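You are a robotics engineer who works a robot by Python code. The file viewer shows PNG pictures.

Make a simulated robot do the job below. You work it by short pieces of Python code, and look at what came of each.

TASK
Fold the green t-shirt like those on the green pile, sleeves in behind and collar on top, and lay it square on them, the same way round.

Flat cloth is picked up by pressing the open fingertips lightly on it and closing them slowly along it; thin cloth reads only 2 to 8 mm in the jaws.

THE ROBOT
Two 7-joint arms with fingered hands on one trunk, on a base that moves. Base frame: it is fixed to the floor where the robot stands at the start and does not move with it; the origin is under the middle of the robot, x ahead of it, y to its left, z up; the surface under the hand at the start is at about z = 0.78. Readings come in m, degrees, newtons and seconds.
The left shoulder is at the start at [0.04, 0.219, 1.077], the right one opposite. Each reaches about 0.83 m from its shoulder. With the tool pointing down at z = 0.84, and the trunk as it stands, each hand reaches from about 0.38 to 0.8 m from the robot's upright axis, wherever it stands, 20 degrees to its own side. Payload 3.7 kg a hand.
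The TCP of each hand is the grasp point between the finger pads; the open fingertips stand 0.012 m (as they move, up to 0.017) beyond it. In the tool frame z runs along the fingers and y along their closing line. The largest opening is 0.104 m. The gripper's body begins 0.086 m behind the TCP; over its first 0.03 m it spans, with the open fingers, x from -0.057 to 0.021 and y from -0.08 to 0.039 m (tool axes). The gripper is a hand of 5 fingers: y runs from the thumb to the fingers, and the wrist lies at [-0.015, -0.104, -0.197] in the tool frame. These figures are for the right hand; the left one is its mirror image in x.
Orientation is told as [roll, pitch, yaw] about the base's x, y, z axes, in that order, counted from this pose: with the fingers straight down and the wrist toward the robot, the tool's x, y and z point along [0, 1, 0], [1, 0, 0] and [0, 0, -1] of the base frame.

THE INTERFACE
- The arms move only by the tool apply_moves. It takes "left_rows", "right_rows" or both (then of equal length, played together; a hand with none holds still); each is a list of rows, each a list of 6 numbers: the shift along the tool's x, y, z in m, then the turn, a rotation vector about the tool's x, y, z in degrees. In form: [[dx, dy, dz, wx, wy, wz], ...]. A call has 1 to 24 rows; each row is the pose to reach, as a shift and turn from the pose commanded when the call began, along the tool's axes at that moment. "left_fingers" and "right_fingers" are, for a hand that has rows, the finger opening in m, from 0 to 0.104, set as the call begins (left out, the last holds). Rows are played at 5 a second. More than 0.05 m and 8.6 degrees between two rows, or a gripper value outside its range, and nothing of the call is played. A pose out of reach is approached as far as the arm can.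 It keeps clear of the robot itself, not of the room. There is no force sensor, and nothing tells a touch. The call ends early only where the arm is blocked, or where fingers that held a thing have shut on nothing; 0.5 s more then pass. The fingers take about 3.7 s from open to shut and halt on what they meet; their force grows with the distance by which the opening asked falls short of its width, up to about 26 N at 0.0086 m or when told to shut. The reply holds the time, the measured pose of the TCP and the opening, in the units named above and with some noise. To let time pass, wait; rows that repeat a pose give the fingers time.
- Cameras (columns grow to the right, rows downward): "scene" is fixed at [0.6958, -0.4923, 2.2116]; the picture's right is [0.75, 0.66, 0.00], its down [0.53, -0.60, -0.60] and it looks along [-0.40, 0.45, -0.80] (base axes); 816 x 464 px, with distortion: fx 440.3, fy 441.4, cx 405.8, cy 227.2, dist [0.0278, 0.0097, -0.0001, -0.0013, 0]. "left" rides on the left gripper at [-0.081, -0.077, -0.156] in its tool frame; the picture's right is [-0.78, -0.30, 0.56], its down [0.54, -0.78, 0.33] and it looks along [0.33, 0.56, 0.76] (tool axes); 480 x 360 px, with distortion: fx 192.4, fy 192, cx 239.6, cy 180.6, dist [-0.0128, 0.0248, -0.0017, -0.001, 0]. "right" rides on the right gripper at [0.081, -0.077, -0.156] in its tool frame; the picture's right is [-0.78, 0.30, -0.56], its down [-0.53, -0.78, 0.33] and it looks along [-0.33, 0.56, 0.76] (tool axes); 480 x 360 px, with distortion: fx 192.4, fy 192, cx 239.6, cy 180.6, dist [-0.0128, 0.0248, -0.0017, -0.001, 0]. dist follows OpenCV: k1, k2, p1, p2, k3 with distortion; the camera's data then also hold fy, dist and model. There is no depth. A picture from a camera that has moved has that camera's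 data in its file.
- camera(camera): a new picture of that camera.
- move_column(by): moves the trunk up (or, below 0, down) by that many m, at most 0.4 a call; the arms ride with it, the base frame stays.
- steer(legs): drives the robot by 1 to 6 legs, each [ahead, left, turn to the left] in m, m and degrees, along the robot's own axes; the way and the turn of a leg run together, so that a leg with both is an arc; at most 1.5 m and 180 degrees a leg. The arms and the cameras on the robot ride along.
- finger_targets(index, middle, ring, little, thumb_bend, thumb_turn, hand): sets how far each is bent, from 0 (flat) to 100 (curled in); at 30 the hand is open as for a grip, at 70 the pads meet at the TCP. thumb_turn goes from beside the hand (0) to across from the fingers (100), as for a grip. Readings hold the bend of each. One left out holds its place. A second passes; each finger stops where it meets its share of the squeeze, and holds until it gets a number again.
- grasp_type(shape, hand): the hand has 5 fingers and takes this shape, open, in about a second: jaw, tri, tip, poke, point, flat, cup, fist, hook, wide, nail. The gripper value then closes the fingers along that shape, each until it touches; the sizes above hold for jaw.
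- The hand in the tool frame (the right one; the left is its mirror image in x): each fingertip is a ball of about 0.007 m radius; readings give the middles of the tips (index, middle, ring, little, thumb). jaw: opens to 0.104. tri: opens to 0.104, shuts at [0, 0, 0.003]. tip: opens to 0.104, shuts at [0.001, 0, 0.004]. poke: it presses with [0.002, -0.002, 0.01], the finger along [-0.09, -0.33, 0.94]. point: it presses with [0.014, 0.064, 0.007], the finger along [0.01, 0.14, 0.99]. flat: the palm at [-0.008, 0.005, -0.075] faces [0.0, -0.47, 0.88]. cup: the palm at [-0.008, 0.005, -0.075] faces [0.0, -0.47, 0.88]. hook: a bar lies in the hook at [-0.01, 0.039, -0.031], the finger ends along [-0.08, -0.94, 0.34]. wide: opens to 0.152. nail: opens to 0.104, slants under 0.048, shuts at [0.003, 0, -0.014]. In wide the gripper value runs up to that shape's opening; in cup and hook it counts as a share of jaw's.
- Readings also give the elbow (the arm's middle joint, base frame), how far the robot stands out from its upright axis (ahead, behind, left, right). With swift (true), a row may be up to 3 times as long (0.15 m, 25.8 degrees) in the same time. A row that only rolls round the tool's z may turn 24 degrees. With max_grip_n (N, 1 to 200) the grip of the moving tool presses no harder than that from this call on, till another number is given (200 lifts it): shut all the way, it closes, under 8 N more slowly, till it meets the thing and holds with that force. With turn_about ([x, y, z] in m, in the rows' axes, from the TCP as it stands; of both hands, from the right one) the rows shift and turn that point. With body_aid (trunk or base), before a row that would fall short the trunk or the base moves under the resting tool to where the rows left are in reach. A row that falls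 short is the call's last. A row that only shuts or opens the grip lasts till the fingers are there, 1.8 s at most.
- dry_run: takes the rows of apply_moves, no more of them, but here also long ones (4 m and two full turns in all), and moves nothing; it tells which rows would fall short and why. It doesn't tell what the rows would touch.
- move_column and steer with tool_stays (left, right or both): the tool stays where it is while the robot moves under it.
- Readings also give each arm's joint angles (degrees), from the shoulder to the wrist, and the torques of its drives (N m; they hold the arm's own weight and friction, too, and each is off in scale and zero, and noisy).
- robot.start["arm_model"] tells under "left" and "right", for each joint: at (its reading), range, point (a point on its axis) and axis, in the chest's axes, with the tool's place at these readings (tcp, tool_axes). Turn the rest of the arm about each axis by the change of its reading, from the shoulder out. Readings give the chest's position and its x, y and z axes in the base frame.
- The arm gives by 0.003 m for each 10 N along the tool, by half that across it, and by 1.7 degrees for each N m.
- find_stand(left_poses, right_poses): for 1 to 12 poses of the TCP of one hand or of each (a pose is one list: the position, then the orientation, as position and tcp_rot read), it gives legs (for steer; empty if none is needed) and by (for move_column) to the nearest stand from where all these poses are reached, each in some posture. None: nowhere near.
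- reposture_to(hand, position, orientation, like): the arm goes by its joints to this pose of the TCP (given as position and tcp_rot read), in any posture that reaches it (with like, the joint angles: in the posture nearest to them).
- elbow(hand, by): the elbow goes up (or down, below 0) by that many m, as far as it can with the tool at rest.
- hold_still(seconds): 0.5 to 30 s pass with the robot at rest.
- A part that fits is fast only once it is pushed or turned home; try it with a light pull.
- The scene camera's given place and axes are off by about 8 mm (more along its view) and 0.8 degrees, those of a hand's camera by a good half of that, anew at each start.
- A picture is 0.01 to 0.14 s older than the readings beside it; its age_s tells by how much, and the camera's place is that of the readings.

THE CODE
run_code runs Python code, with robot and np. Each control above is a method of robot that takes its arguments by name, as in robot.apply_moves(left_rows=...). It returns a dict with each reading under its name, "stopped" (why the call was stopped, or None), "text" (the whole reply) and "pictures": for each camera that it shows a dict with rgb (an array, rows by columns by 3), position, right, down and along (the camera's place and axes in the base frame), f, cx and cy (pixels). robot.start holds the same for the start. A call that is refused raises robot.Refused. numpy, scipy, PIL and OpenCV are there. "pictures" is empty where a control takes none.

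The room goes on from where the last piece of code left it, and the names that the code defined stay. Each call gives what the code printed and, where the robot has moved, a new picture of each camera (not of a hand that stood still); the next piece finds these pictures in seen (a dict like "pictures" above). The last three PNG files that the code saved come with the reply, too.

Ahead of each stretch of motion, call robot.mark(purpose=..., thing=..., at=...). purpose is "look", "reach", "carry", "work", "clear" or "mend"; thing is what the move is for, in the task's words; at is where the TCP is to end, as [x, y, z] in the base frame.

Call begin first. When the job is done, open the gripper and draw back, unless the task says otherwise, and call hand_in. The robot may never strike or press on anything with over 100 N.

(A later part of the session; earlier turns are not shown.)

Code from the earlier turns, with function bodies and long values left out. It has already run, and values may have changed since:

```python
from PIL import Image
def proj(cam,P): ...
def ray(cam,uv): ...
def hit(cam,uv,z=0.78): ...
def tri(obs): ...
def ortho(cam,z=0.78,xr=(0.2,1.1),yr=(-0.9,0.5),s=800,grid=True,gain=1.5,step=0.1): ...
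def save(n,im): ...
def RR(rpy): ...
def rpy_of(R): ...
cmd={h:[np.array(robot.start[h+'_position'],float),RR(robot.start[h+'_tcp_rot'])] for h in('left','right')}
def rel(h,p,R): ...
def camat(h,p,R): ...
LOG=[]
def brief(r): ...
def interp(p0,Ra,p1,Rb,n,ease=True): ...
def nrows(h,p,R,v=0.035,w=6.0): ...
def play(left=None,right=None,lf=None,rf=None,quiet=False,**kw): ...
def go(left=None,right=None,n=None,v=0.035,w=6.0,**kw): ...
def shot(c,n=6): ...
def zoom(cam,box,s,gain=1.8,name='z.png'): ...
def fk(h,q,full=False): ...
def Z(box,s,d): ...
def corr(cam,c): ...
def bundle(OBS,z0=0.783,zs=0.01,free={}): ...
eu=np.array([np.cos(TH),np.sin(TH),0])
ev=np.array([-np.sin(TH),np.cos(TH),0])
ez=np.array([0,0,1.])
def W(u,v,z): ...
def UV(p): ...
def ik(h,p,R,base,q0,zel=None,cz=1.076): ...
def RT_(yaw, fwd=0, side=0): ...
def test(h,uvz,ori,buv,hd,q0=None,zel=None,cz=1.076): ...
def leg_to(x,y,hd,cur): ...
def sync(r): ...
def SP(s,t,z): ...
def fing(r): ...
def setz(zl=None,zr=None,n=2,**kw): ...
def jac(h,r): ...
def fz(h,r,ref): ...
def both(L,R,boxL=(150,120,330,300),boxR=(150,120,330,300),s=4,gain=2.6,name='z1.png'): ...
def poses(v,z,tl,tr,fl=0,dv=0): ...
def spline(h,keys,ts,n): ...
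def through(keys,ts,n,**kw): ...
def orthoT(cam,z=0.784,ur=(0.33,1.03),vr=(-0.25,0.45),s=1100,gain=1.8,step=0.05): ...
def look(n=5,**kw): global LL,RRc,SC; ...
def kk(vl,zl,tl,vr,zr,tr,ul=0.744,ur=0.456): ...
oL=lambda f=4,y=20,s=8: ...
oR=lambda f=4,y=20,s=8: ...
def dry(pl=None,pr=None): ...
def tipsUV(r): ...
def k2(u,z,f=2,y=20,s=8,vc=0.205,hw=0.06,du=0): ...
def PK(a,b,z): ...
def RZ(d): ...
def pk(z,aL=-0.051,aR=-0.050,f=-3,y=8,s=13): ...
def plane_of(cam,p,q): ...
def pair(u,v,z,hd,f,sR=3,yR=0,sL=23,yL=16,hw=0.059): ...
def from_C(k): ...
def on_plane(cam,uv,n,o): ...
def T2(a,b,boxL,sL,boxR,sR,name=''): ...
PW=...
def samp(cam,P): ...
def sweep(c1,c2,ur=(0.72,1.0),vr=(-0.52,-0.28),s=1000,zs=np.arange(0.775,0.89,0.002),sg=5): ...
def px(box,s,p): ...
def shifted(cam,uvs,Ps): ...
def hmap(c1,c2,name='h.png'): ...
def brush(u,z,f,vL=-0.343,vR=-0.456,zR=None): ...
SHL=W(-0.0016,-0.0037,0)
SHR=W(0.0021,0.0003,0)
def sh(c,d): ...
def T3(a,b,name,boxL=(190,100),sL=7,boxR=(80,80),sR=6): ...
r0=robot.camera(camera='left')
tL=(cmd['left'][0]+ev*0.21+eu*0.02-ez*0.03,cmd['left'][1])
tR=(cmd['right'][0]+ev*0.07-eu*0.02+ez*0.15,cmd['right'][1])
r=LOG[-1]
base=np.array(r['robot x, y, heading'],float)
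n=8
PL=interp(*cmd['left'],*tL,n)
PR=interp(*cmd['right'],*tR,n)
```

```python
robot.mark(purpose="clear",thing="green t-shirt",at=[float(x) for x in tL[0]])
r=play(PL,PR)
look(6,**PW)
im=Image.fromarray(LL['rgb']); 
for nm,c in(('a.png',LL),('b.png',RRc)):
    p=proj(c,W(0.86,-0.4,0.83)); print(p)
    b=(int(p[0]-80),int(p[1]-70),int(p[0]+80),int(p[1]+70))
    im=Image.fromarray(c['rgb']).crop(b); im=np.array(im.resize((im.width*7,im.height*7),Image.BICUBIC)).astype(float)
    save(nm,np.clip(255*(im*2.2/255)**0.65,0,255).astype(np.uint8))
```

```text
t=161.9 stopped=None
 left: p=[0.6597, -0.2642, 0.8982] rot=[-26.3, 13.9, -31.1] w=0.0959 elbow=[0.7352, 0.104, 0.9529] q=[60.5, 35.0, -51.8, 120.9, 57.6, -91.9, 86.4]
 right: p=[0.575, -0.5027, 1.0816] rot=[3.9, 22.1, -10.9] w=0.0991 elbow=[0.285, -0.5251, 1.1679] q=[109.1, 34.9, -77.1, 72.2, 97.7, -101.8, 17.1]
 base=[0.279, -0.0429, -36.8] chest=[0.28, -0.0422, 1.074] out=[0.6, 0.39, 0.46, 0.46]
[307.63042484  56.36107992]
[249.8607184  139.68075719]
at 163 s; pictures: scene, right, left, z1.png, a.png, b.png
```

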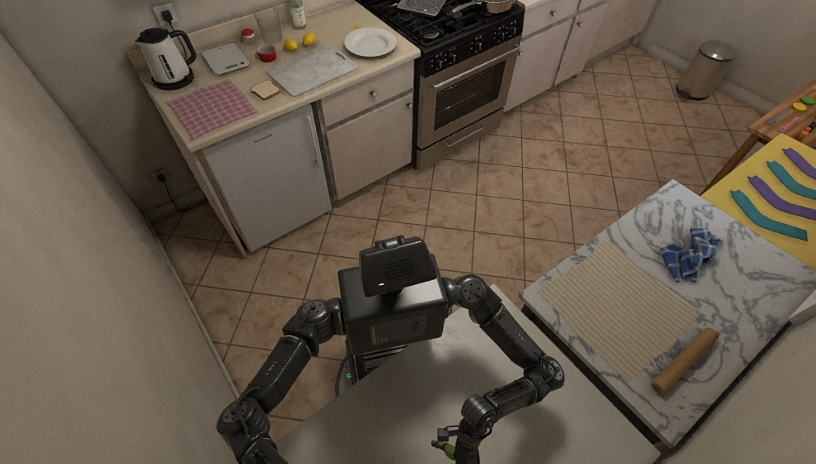

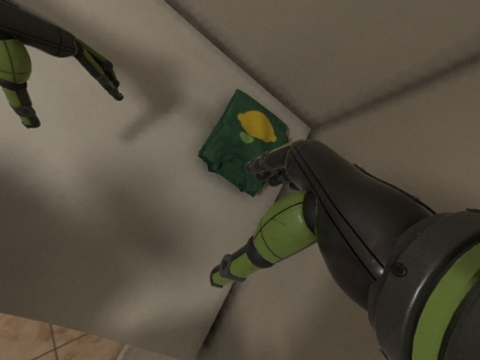

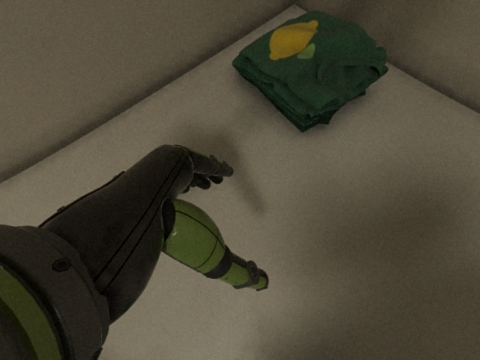

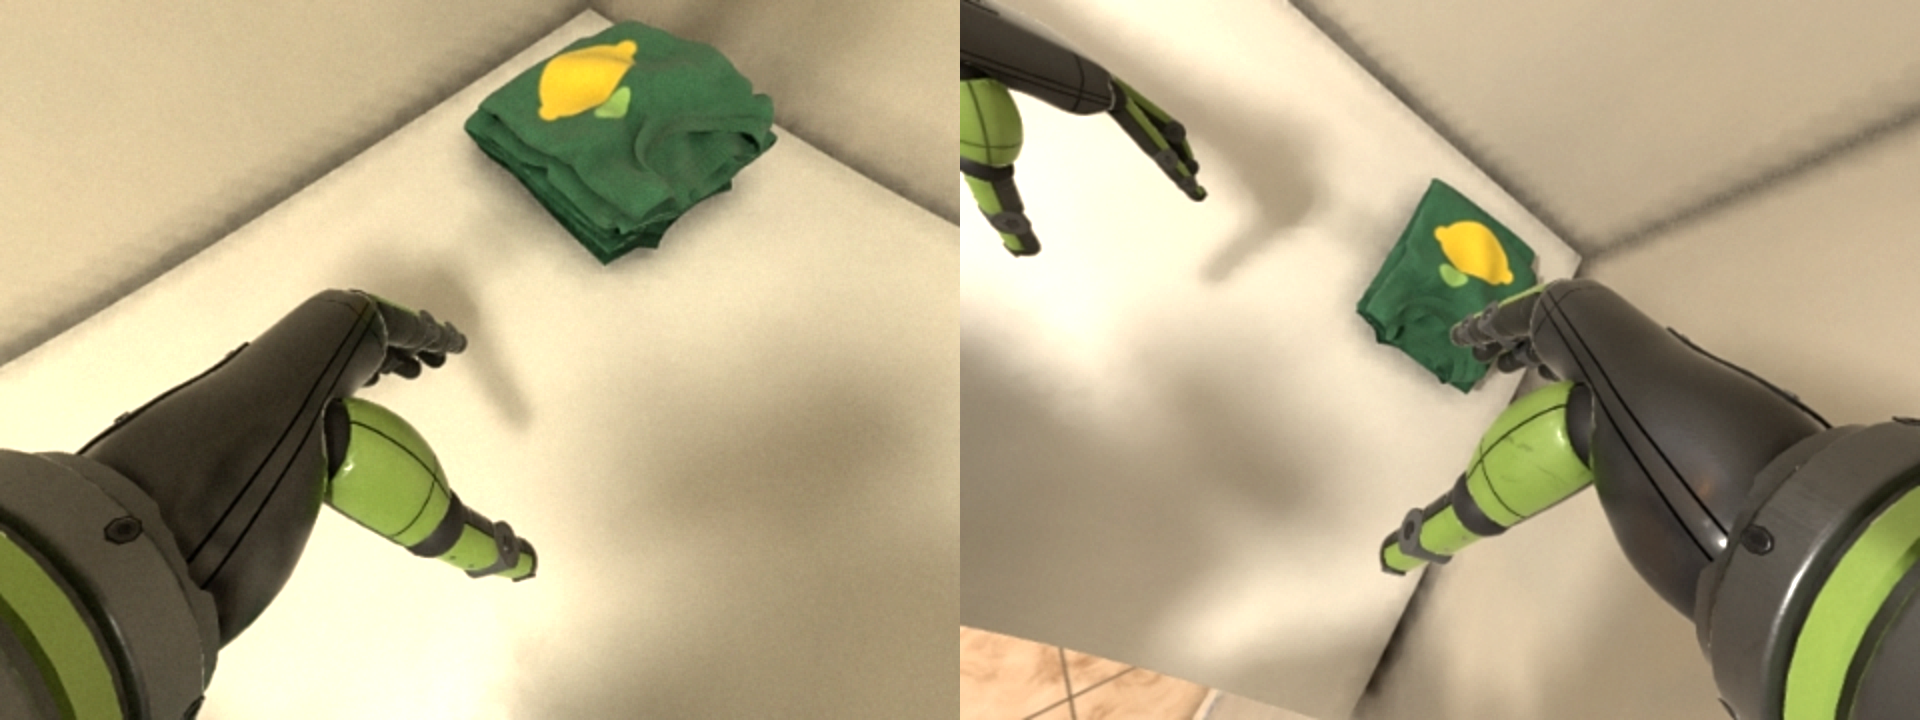

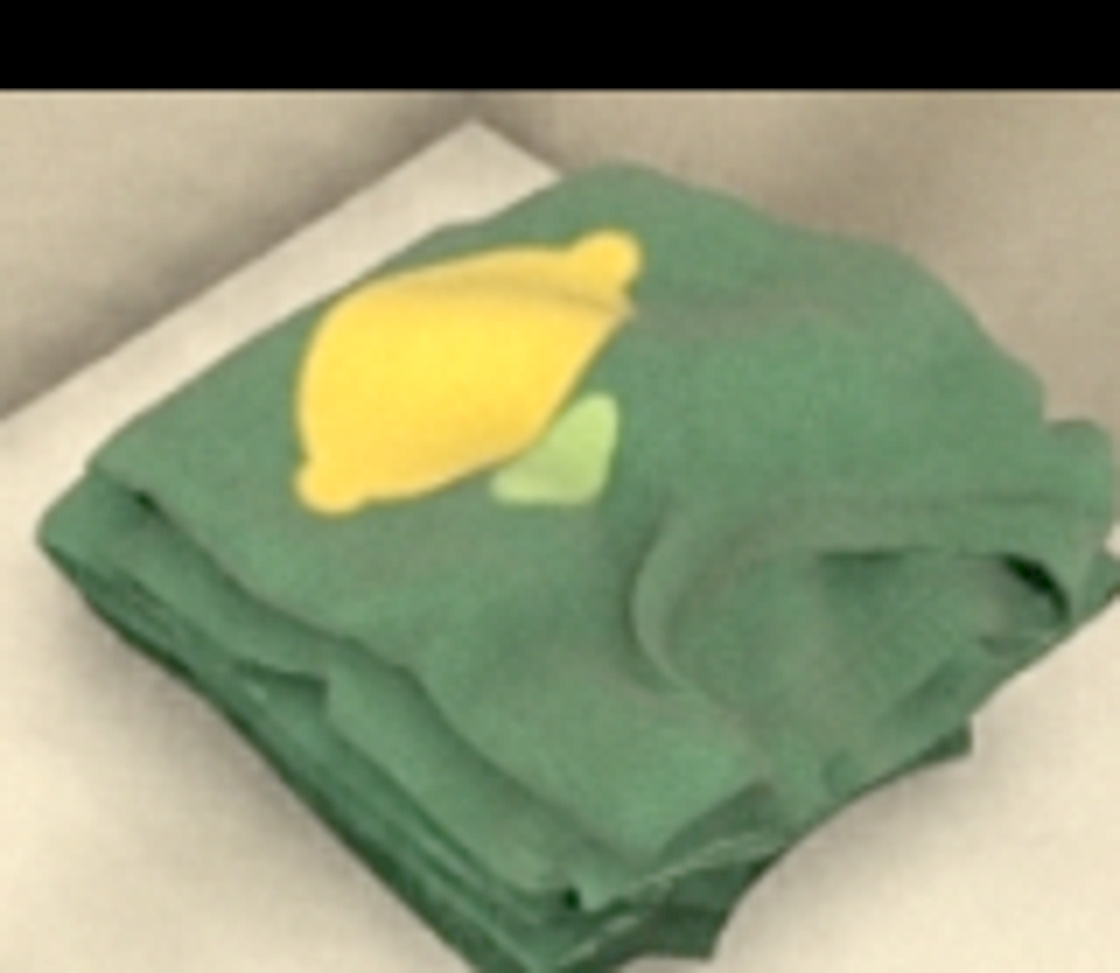

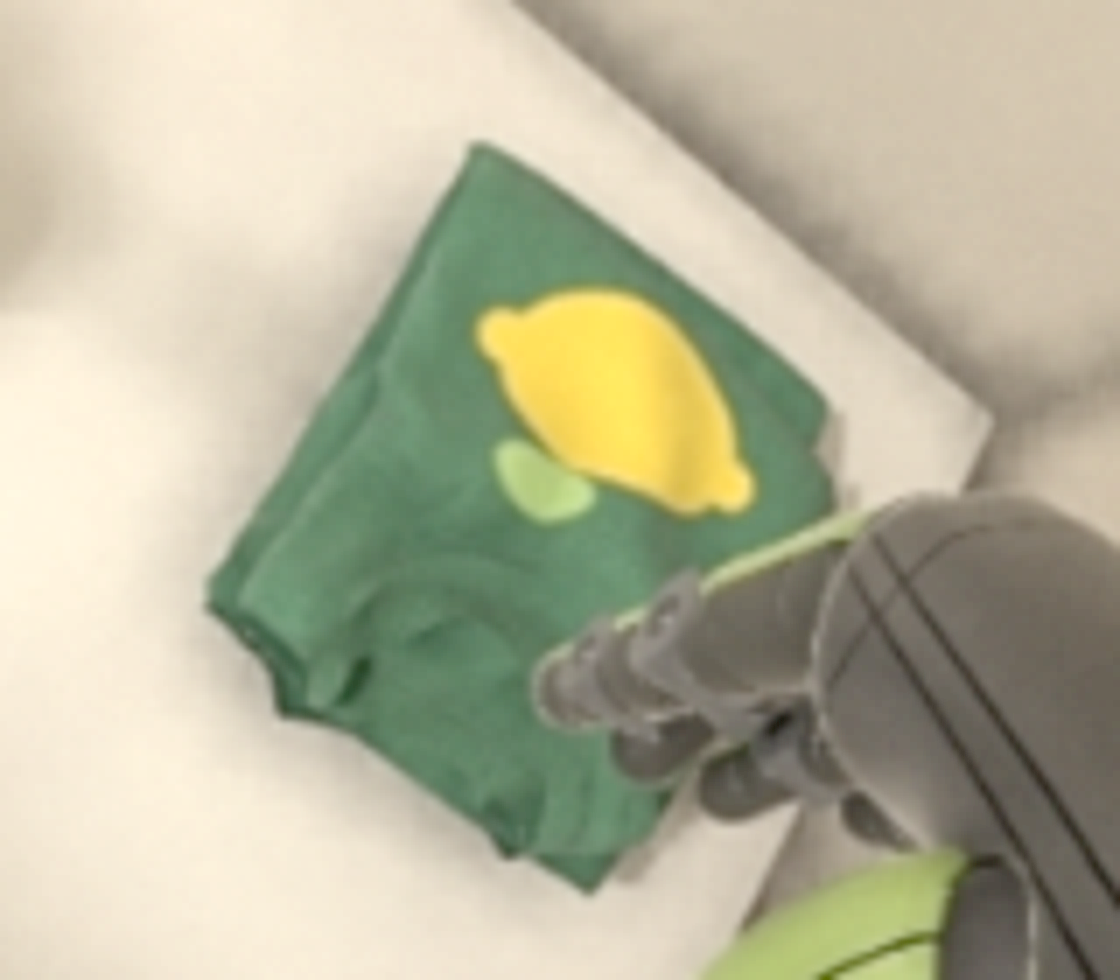

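```python
look(10,**PW)
try: hmap(sh(LL,SHL),sh(RRc,SHR))
except Exception as e: print(e)
save('a.png',np.hstack([orthoT(c,0.835,(0.70,1.02),(-0.54,-0.25),2600,3.2,0.02) for c in (sh(LL,SHL),sh(RRc,SHR))]))
c=LL; b=(220,0,400,145)
im=Image.fromarray(c['rgb']).crop(b); im=np.array(im.resize((im.width*7,im.height*7),Image.BICUBIC)).astype(float)
save('b.png',np.clip(255*(im*3.0/255)**0.9,0,255).astype(np.uint8))
```

```text
-0.30  -0.32  -0.33  -0.35  -0.36  -0.38  -0.39  -0.41  -0.42  -0.44  -0.45  -0.47  -0.48  -0.49
0.980      -  0.811  0.817      -      -      -  0.821  0.819  0.817  0.815  0.813  0.813  0.811      -
0.965  0.817  0.813  0.827  0.827  0.825  0.825  0.825  0.821  0.819  0.817  0.813  0.815      -      -
0.950  0.805  0.805  0.829  0.829  0.827  0.829      -      -      -      -      -      -      -      -
0.935  0.799  0.797      -      -      -      -  0.843      -      -      -      -      -      -      -
0.920  0.799  0.797      -  0.847  0.851  0.849  0.847  0.847  0.847  0.847      -      -  0.843      -
0.905  0.799  0.799  0.847  0.847  0.847  0.855      -      -  0.849  0.849  0.851      -      -  0.777
0.890  0.799  0.797  0.845  0.845  0.843      -      -  0.835  0.835  0.849  0.851      -      -  0.839
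0.875  0.797  0.795  0.845  0.843  0.845  0.847  0.845  0.857  0.853  0.849      -      -      -      -
0.860  0.795  0.795  0.777      -  0.847  0.849  0.871  0.857  0.855      -      -      -      -      -
0.845  0.791  0.791  0.805      -  0.853  0.853  0.849  0.855      -      -      -      -      -      -
0.830  0.789  0.789  0.839      -      -  0.851  0.849  0.845      -      -      -      -      -      -
0.815  0.787  0.787      -      -      -  0.851  0.847      -      -      -      -      -      -      -
0.800  0.787  0.785  0.783      -      -      -      -      -      -      -      -      -      -      -
0.785  0.787  0.785  0.783      -      -      -      -  0.845      -      -      -      -      -      -
0.770  0.785  0.781  0.781      -      -      -  0.847      -      -      -      -      -      -      -
0.755      -  0.783  0.787  0.789  0.787  0.783  0.809  0.807  0.837  0.789  0.787  0.785      -      -
0.740      -      -      -  0.789  0.787  0.783  0.813  0.809  0.839  0.789  0.787  0.823  0.825      -
at 167 s; pictures: h.png, a.png, b.png
```

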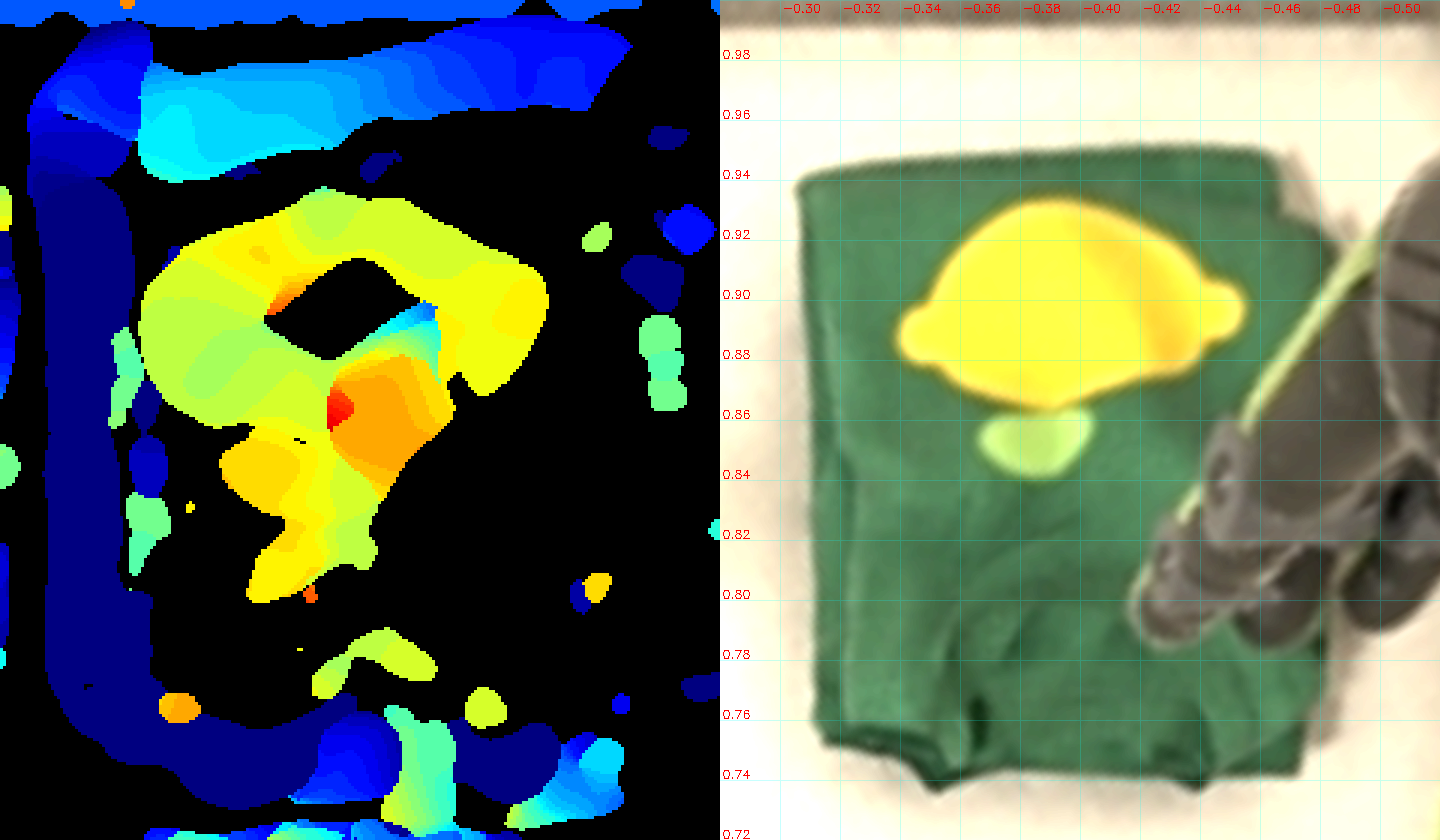

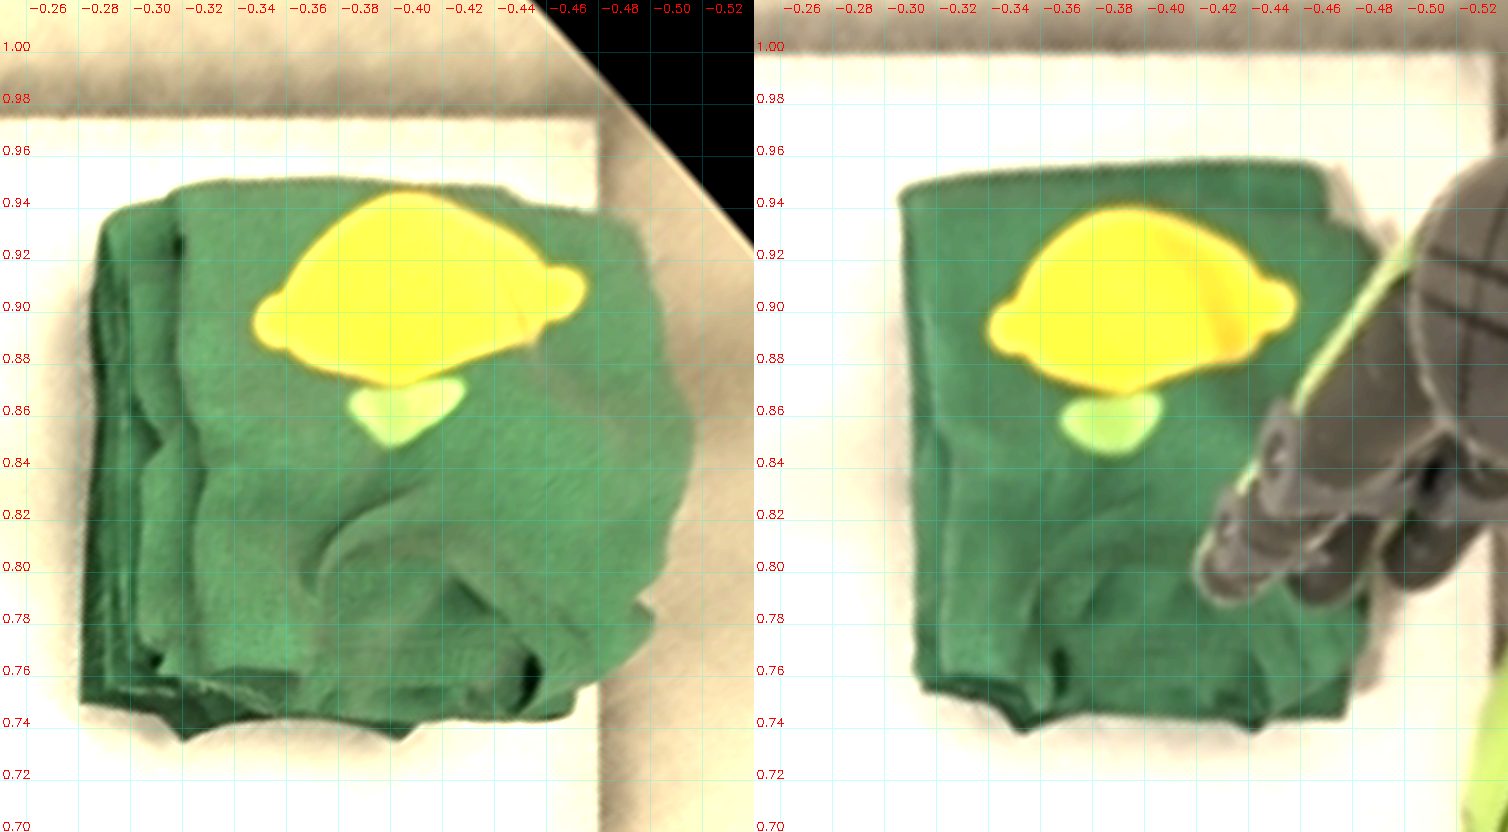

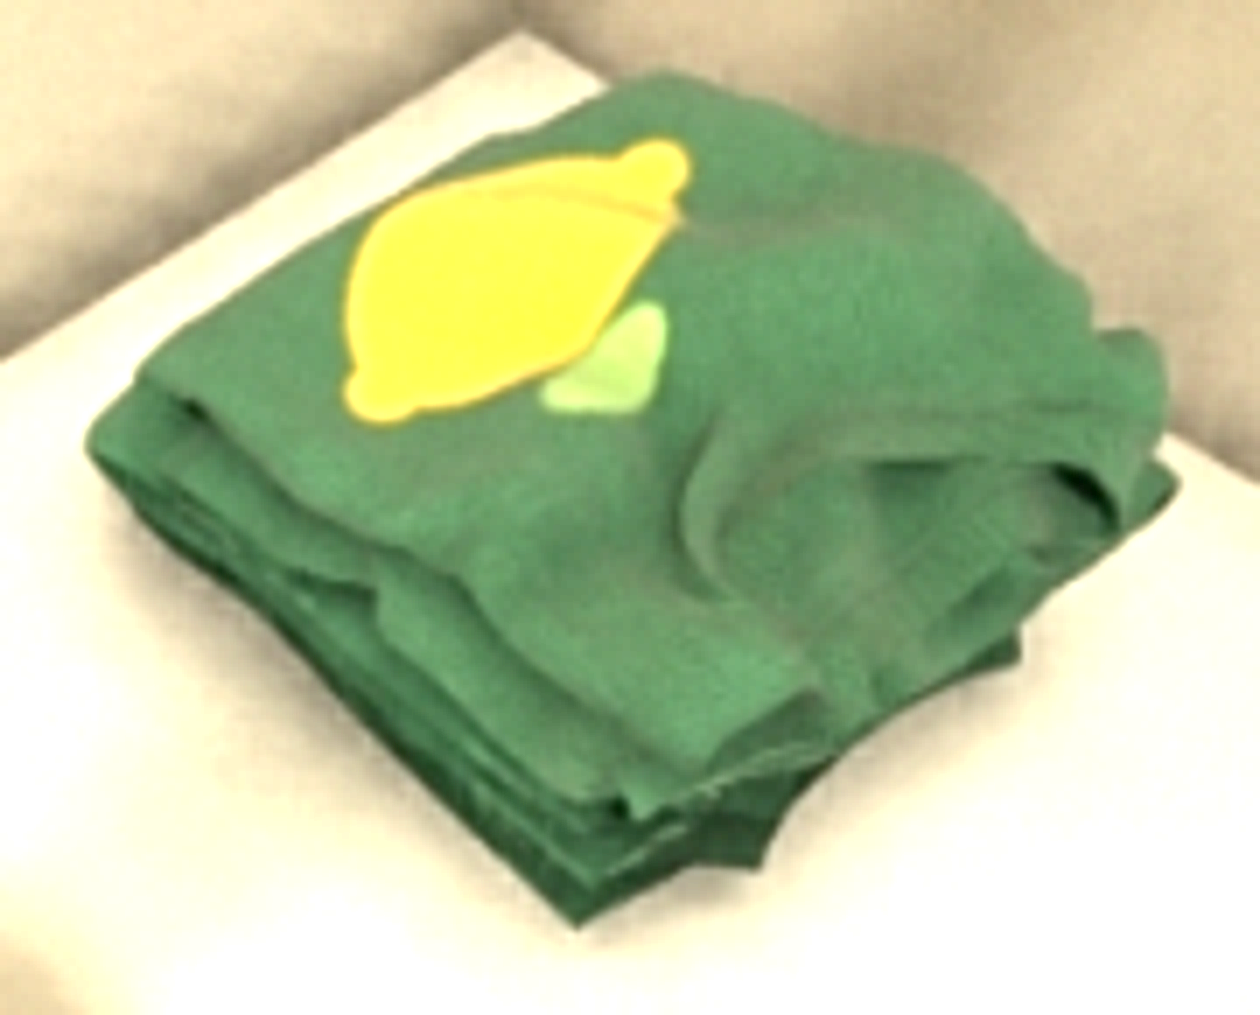

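Request:
hand_in()

```text
Handed in.
```

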